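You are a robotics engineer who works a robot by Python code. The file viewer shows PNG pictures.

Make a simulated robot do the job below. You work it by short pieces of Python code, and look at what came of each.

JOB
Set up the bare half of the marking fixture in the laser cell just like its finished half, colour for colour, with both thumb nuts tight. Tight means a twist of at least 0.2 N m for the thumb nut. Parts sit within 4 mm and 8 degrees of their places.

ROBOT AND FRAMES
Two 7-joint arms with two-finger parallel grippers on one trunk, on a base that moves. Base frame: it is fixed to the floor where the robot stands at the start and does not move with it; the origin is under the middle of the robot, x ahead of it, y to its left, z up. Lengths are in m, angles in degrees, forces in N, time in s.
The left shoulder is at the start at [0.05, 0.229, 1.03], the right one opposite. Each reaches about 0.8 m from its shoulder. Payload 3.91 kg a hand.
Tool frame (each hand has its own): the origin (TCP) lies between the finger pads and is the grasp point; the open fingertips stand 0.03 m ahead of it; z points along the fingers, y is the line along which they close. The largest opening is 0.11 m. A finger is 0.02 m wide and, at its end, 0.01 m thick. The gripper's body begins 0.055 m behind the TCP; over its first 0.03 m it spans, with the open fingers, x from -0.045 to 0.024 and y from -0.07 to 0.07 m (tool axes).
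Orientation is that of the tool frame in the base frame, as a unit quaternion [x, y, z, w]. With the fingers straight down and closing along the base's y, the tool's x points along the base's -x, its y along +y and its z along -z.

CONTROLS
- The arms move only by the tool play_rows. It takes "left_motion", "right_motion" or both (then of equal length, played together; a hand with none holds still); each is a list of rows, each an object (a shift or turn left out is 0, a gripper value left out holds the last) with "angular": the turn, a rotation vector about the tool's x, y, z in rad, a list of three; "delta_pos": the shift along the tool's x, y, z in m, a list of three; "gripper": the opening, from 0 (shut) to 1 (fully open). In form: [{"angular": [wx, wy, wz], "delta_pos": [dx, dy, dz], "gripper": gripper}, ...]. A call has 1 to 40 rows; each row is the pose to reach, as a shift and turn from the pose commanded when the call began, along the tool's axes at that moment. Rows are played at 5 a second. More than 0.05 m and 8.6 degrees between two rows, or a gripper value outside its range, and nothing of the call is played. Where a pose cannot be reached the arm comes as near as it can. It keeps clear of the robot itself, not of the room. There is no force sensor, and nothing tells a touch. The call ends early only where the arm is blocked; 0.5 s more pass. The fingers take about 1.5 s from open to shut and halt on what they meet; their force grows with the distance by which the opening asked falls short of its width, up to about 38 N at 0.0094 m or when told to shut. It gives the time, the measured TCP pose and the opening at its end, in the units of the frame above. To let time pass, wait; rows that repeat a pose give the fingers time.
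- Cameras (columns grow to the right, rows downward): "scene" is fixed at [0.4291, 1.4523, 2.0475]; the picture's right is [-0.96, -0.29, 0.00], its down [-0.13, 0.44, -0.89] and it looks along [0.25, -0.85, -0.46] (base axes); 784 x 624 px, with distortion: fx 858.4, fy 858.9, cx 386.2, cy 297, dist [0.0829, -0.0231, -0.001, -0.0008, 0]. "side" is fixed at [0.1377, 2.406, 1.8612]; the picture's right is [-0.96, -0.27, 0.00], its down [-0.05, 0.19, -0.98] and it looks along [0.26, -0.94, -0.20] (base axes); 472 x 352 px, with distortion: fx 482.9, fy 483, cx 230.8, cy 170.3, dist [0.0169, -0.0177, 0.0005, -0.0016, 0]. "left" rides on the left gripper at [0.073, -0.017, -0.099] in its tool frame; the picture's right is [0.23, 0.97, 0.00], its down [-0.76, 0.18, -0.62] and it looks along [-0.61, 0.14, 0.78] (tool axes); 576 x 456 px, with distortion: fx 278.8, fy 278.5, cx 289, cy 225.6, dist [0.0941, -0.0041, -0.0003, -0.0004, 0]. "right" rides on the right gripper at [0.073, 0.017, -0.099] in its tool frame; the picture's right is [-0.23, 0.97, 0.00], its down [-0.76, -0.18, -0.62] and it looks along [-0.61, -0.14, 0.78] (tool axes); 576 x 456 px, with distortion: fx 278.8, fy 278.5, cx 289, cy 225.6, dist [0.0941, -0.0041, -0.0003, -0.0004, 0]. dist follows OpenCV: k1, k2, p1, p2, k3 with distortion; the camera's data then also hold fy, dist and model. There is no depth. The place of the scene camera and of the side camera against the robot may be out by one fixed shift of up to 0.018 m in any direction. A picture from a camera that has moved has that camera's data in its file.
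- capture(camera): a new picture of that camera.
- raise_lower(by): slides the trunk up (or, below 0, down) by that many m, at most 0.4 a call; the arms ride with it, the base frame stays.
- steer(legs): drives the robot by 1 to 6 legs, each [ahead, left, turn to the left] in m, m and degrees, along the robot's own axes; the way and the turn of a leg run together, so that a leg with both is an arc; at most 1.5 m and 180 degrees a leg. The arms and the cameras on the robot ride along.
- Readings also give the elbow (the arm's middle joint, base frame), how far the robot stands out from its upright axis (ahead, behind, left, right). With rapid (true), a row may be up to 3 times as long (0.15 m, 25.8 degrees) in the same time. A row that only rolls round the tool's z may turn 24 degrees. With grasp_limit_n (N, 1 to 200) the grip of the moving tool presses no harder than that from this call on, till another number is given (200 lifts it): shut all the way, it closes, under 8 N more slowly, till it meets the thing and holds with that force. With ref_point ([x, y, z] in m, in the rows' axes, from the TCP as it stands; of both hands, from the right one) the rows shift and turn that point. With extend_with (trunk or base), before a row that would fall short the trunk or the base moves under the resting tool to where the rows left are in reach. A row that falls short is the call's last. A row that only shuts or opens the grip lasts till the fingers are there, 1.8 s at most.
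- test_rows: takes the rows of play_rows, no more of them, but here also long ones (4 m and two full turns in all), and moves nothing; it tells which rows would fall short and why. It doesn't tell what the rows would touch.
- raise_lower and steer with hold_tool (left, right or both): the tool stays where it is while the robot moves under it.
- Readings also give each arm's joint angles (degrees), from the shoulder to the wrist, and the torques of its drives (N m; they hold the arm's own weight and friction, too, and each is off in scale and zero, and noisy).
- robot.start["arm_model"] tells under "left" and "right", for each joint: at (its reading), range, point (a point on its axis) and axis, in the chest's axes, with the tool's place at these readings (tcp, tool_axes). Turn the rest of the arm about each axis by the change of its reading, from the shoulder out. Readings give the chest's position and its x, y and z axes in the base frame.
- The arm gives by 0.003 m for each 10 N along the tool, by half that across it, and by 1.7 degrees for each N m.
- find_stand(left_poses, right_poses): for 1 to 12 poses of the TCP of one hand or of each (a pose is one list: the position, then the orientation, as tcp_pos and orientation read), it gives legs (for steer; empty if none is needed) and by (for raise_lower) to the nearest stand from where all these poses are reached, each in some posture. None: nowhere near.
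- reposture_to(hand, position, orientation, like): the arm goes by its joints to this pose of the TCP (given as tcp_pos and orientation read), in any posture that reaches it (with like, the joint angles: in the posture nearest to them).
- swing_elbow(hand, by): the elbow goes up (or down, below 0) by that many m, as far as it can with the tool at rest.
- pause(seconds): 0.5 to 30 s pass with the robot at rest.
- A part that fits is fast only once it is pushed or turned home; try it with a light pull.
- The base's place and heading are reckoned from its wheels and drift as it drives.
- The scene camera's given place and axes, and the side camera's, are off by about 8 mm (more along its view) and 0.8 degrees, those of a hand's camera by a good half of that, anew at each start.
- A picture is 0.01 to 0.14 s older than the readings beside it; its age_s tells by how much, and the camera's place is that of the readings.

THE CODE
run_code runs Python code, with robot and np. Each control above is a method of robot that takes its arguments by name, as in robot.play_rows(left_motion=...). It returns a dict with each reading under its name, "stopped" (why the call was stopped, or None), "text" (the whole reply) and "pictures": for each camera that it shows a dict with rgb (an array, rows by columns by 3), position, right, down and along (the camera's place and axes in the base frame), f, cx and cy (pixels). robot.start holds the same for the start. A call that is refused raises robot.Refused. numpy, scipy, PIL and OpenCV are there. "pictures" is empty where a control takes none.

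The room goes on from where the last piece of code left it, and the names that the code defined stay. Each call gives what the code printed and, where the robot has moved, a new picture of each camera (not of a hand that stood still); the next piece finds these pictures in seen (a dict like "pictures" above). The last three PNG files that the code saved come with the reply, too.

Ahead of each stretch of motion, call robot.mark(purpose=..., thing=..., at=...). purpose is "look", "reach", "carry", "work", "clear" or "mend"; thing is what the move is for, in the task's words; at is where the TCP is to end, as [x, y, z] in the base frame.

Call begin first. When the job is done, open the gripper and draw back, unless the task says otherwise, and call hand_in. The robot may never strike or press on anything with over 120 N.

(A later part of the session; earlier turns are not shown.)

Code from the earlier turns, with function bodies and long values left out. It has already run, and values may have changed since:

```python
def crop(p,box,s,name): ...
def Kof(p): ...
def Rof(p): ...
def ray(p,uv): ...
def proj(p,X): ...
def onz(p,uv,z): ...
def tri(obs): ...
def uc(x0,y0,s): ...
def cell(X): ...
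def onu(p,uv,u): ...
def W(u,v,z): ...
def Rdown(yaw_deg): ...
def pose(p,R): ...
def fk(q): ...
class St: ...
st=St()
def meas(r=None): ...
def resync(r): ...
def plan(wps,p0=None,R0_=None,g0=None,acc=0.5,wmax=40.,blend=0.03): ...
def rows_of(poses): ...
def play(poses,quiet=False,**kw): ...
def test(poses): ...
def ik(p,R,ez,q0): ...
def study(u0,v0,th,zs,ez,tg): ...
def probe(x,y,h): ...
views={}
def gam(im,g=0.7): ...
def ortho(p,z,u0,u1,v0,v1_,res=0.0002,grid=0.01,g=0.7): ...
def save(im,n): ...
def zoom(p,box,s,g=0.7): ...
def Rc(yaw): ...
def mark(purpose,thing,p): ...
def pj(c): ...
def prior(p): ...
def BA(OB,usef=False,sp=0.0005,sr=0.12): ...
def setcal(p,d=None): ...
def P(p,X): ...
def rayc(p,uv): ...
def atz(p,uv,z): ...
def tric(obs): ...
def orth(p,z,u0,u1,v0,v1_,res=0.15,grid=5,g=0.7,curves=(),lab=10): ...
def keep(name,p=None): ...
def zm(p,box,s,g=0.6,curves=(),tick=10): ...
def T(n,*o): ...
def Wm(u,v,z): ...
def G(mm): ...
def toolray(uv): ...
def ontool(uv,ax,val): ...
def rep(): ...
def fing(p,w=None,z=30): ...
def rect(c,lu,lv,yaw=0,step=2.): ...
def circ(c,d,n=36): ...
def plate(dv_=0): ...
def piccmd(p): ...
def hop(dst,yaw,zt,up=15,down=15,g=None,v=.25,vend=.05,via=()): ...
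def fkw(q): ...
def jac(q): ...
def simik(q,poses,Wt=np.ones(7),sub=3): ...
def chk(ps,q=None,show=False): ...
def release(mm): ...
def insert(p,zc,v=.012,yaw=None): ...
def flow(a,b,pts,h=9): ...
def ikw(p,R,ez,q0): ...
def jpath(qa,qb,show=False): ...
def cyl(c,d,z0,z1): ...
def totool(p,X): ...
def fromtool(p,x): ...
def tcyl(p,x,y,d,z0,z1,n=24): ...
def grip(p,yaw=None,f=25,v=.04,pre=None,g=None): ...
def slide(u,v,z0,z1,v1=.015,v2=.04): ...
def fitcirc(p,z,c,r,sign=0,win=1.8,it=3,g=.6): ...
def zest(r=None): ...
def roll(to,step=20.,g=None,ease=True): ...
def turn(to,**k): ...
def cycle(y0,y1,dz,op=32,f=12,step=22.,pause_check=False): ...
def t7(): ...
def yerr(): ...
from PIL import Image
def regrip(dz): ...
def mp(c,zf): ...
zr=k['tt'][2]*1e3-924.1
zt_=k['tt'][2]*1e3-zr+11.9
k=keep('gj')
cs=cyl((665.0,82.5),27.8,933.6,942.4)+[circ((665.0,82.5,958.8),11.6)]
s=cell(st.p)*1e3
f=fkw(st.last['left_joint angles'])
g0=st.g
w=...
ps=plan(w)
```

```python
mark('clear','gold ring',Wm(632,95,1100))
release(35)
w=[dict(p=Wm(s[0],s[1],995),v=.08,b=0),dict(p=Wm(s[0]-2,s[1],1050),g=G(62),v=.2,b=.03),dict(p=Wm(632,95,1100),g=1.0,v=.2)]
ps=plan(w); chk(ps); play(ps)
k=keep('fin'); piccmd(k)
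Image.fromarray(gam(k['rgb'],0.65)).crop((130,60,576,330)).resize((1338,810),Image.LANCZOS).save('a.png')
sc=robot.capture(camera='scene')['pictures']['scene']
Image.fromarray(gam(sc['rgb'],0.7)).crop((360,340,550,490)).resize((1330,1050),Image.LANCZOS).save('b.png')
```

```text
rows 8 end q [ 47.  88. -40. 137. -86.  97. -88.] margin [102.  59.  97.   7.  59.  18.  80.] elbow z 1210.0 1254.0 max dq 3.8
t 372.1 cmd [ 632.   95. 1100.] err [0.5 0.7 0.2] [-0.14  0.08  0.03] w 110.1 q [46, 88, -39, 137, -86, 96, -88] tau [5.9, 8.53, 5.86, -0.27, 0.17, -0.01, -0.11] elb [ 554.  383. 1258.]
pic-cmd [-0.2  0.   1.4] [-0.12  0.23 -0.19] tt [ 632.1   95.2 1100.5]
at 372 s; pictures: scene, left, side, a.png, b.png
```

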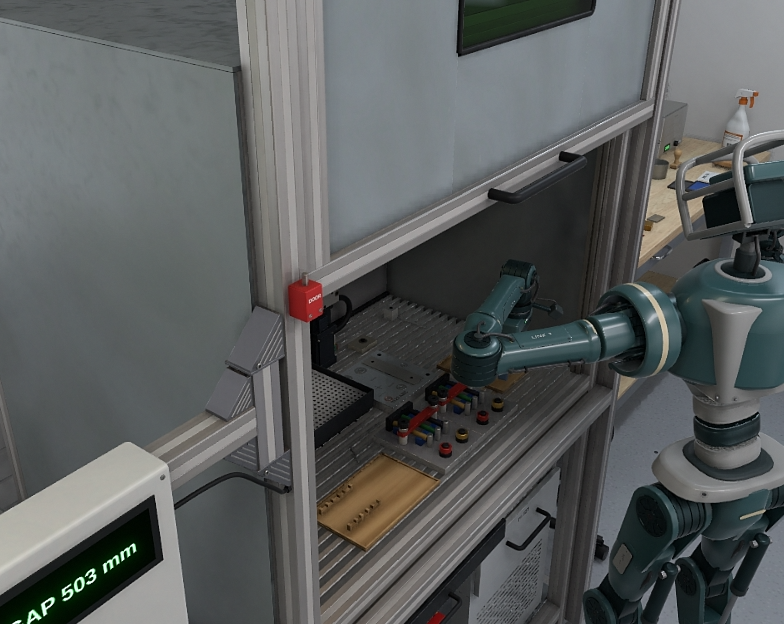

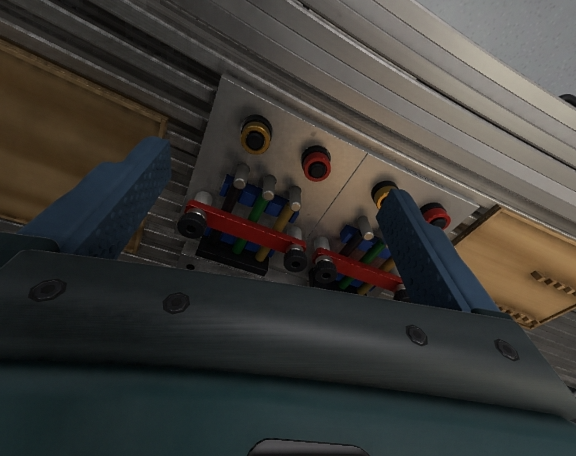

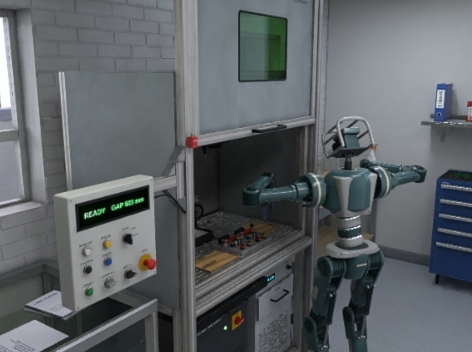

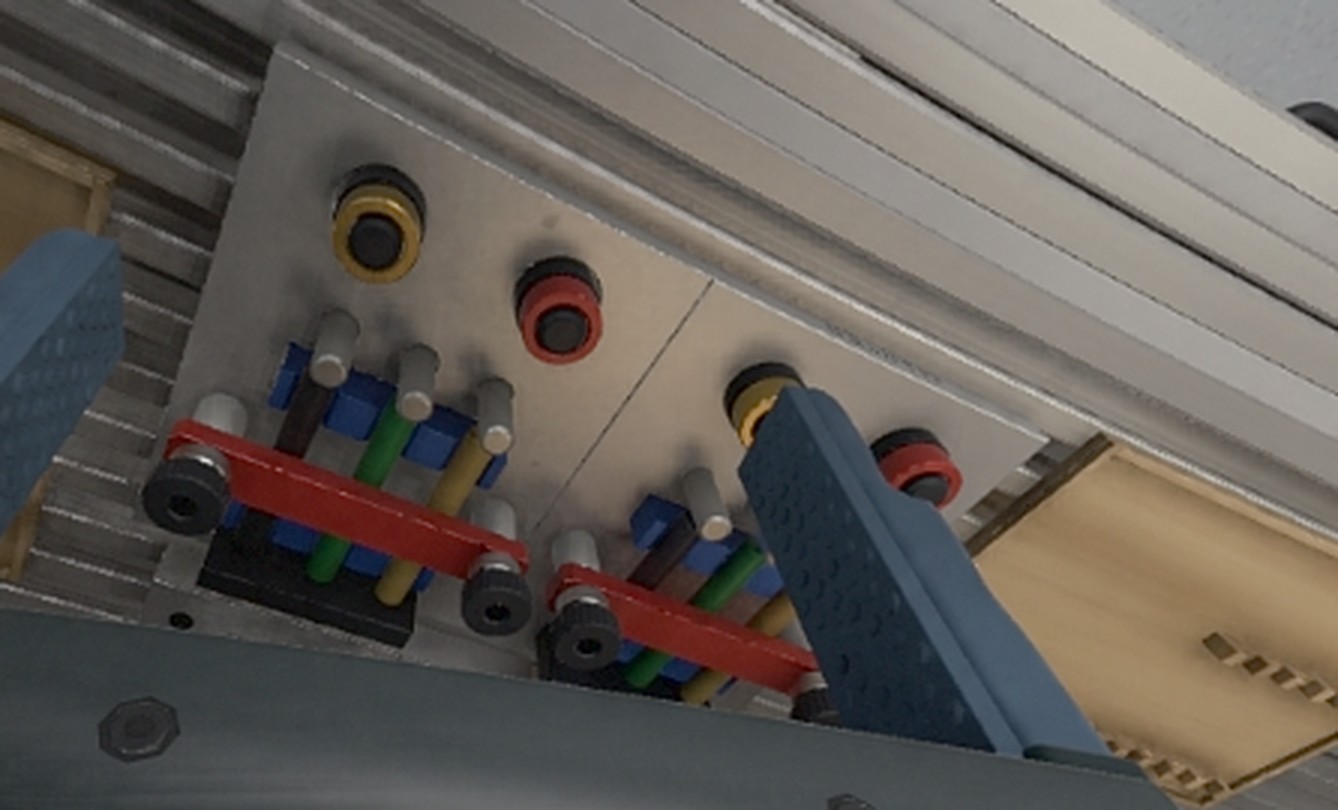

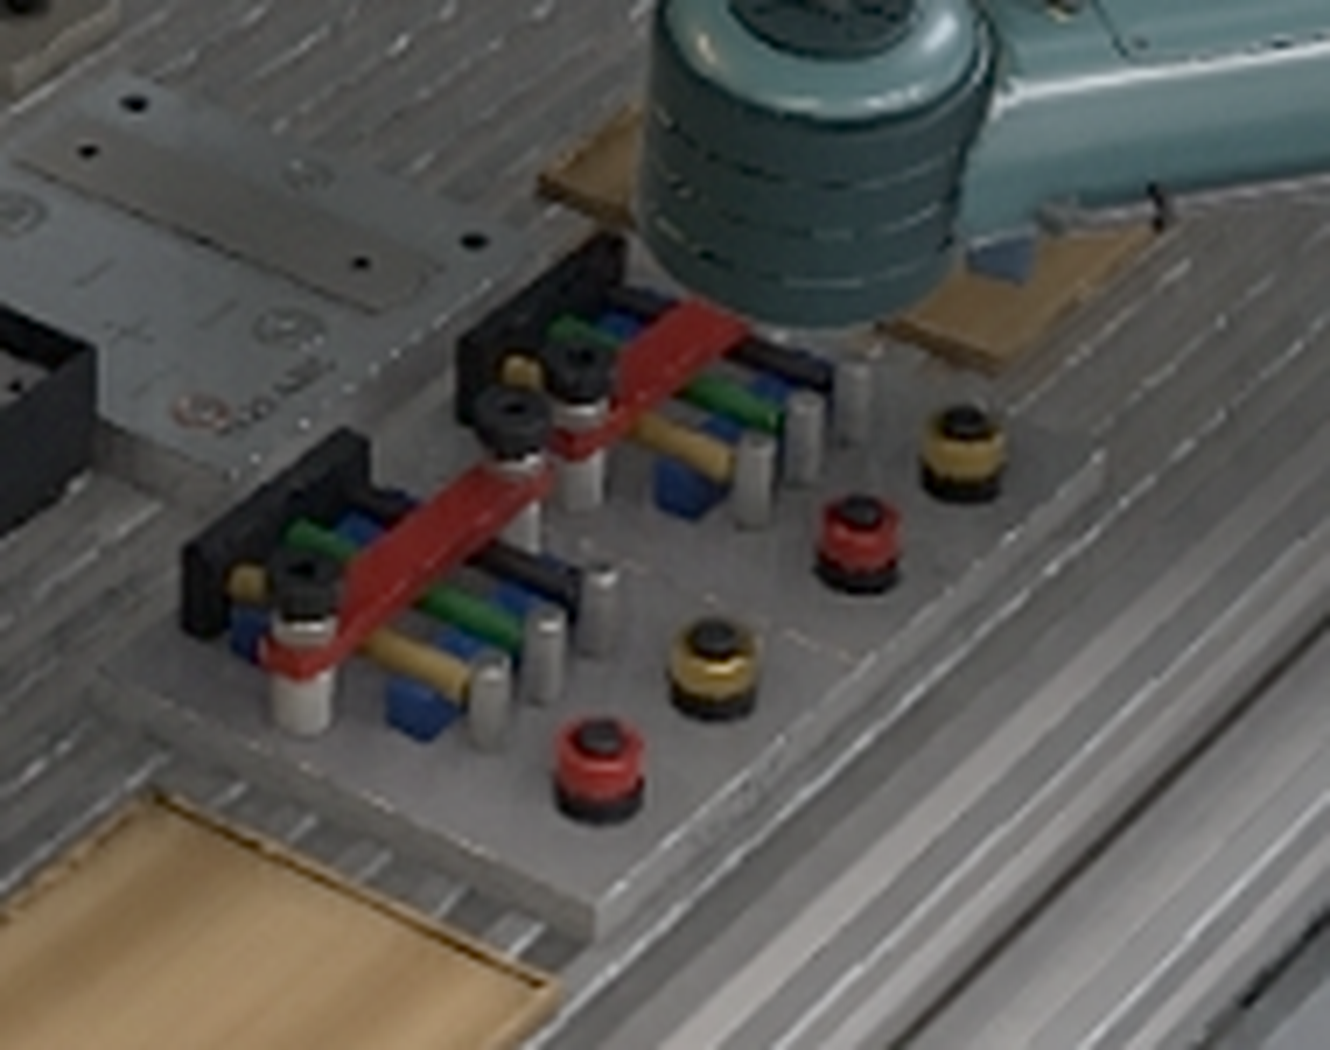

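```python
k=views['fin']
for nm,z,c,r in [('nutR',989.3,(759,57.6),12.2),('nutL',989.3,(759,170.3),12.2),('nutM',989.3,(759,208.5),12.2),('gold',954.3,(665.2,82.4),12.5),('red',954.3,(665.2,146.3),12.5)]:
    o=fitcirc(k,z,c,r,win=2.5); print(nm,None if o is None else (o[0].round(1),round(o[1],1),o[2]))
a=orth(k,967.4,640,830,30,180,res=0.22,grid=10,g=0.6,lab=20)
b=orth(k,967.4,640,830,181,331,res=0.22,grid=10,g=0.6,lab=20)
save(np.hstack([b,a]),'a.png')
k=views['lr86']
for nm,z,c,r in [('nutL',989.3,(759,170.3),12.2),('nutM',989.3,(759,208.5),12.2)]:
    o=fitcirc(k,z,c,r,win=2.5); print(nm,None if o is None else (o[0].round(1),round(o[1],1),o[2]))
```

```text
nutR (array([758.9,  57.3]), np.float64(11.9), np.int64(47))
nutL (array([759.3, 169.2]), np.float64(11.9), np.int64(30))
nutM (array([760.8, 208.2]), np.float64(12.2), np.int64(37))
gold (array([665.3,  82.1]), np.float64(13.1), np.int64(42))
red (array([665.6, 145.8]), np.float64(12.8), np.int64(40))
nutL (array([759.2, 169.7]), np.float64(12.1), np.int64(37))
nutM (array([758.8, 208.3]), np.float64(12.4), np.int64(26))
at 372 s; pictures: a.png
```

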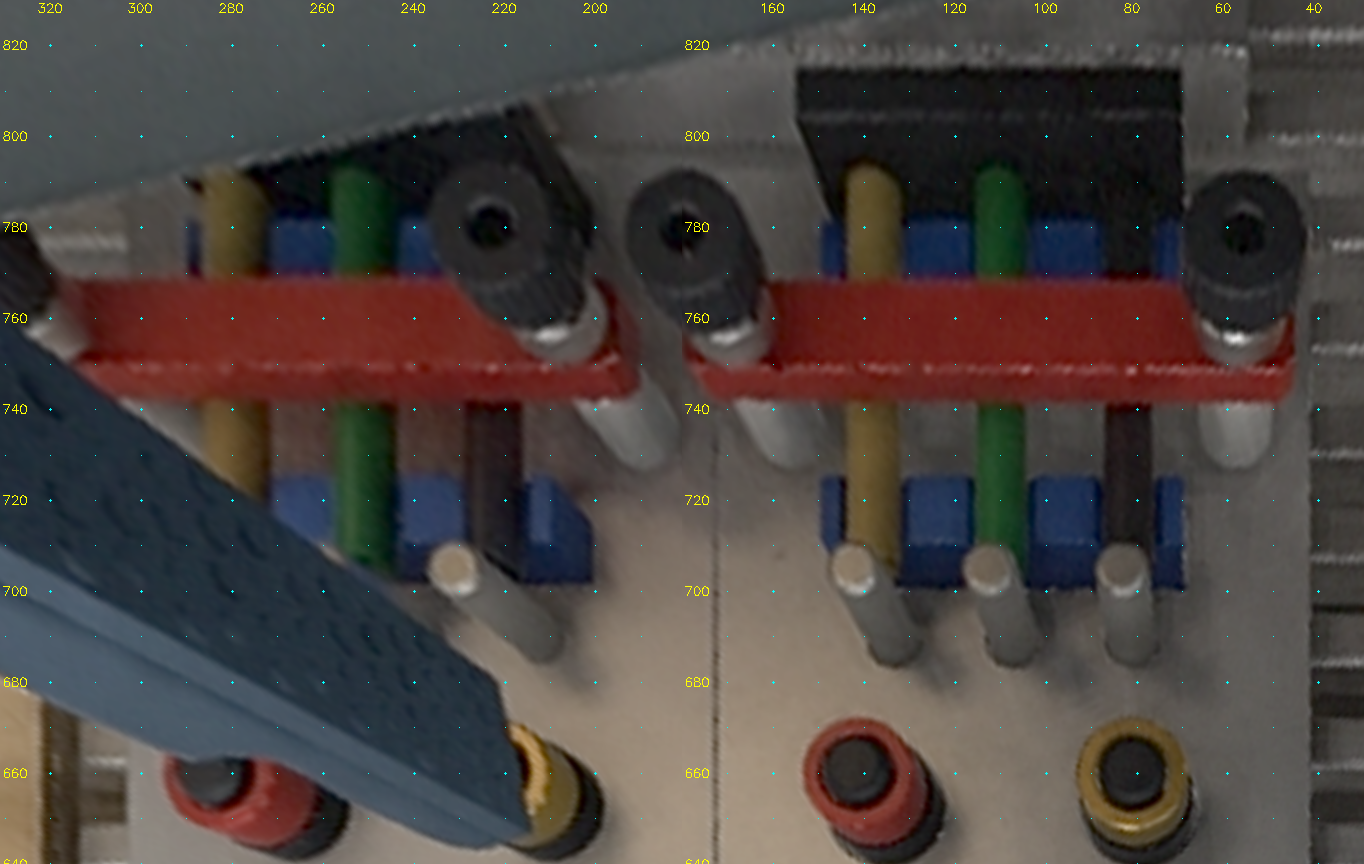

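Request:
hand_in()

```text
Handed in.
```

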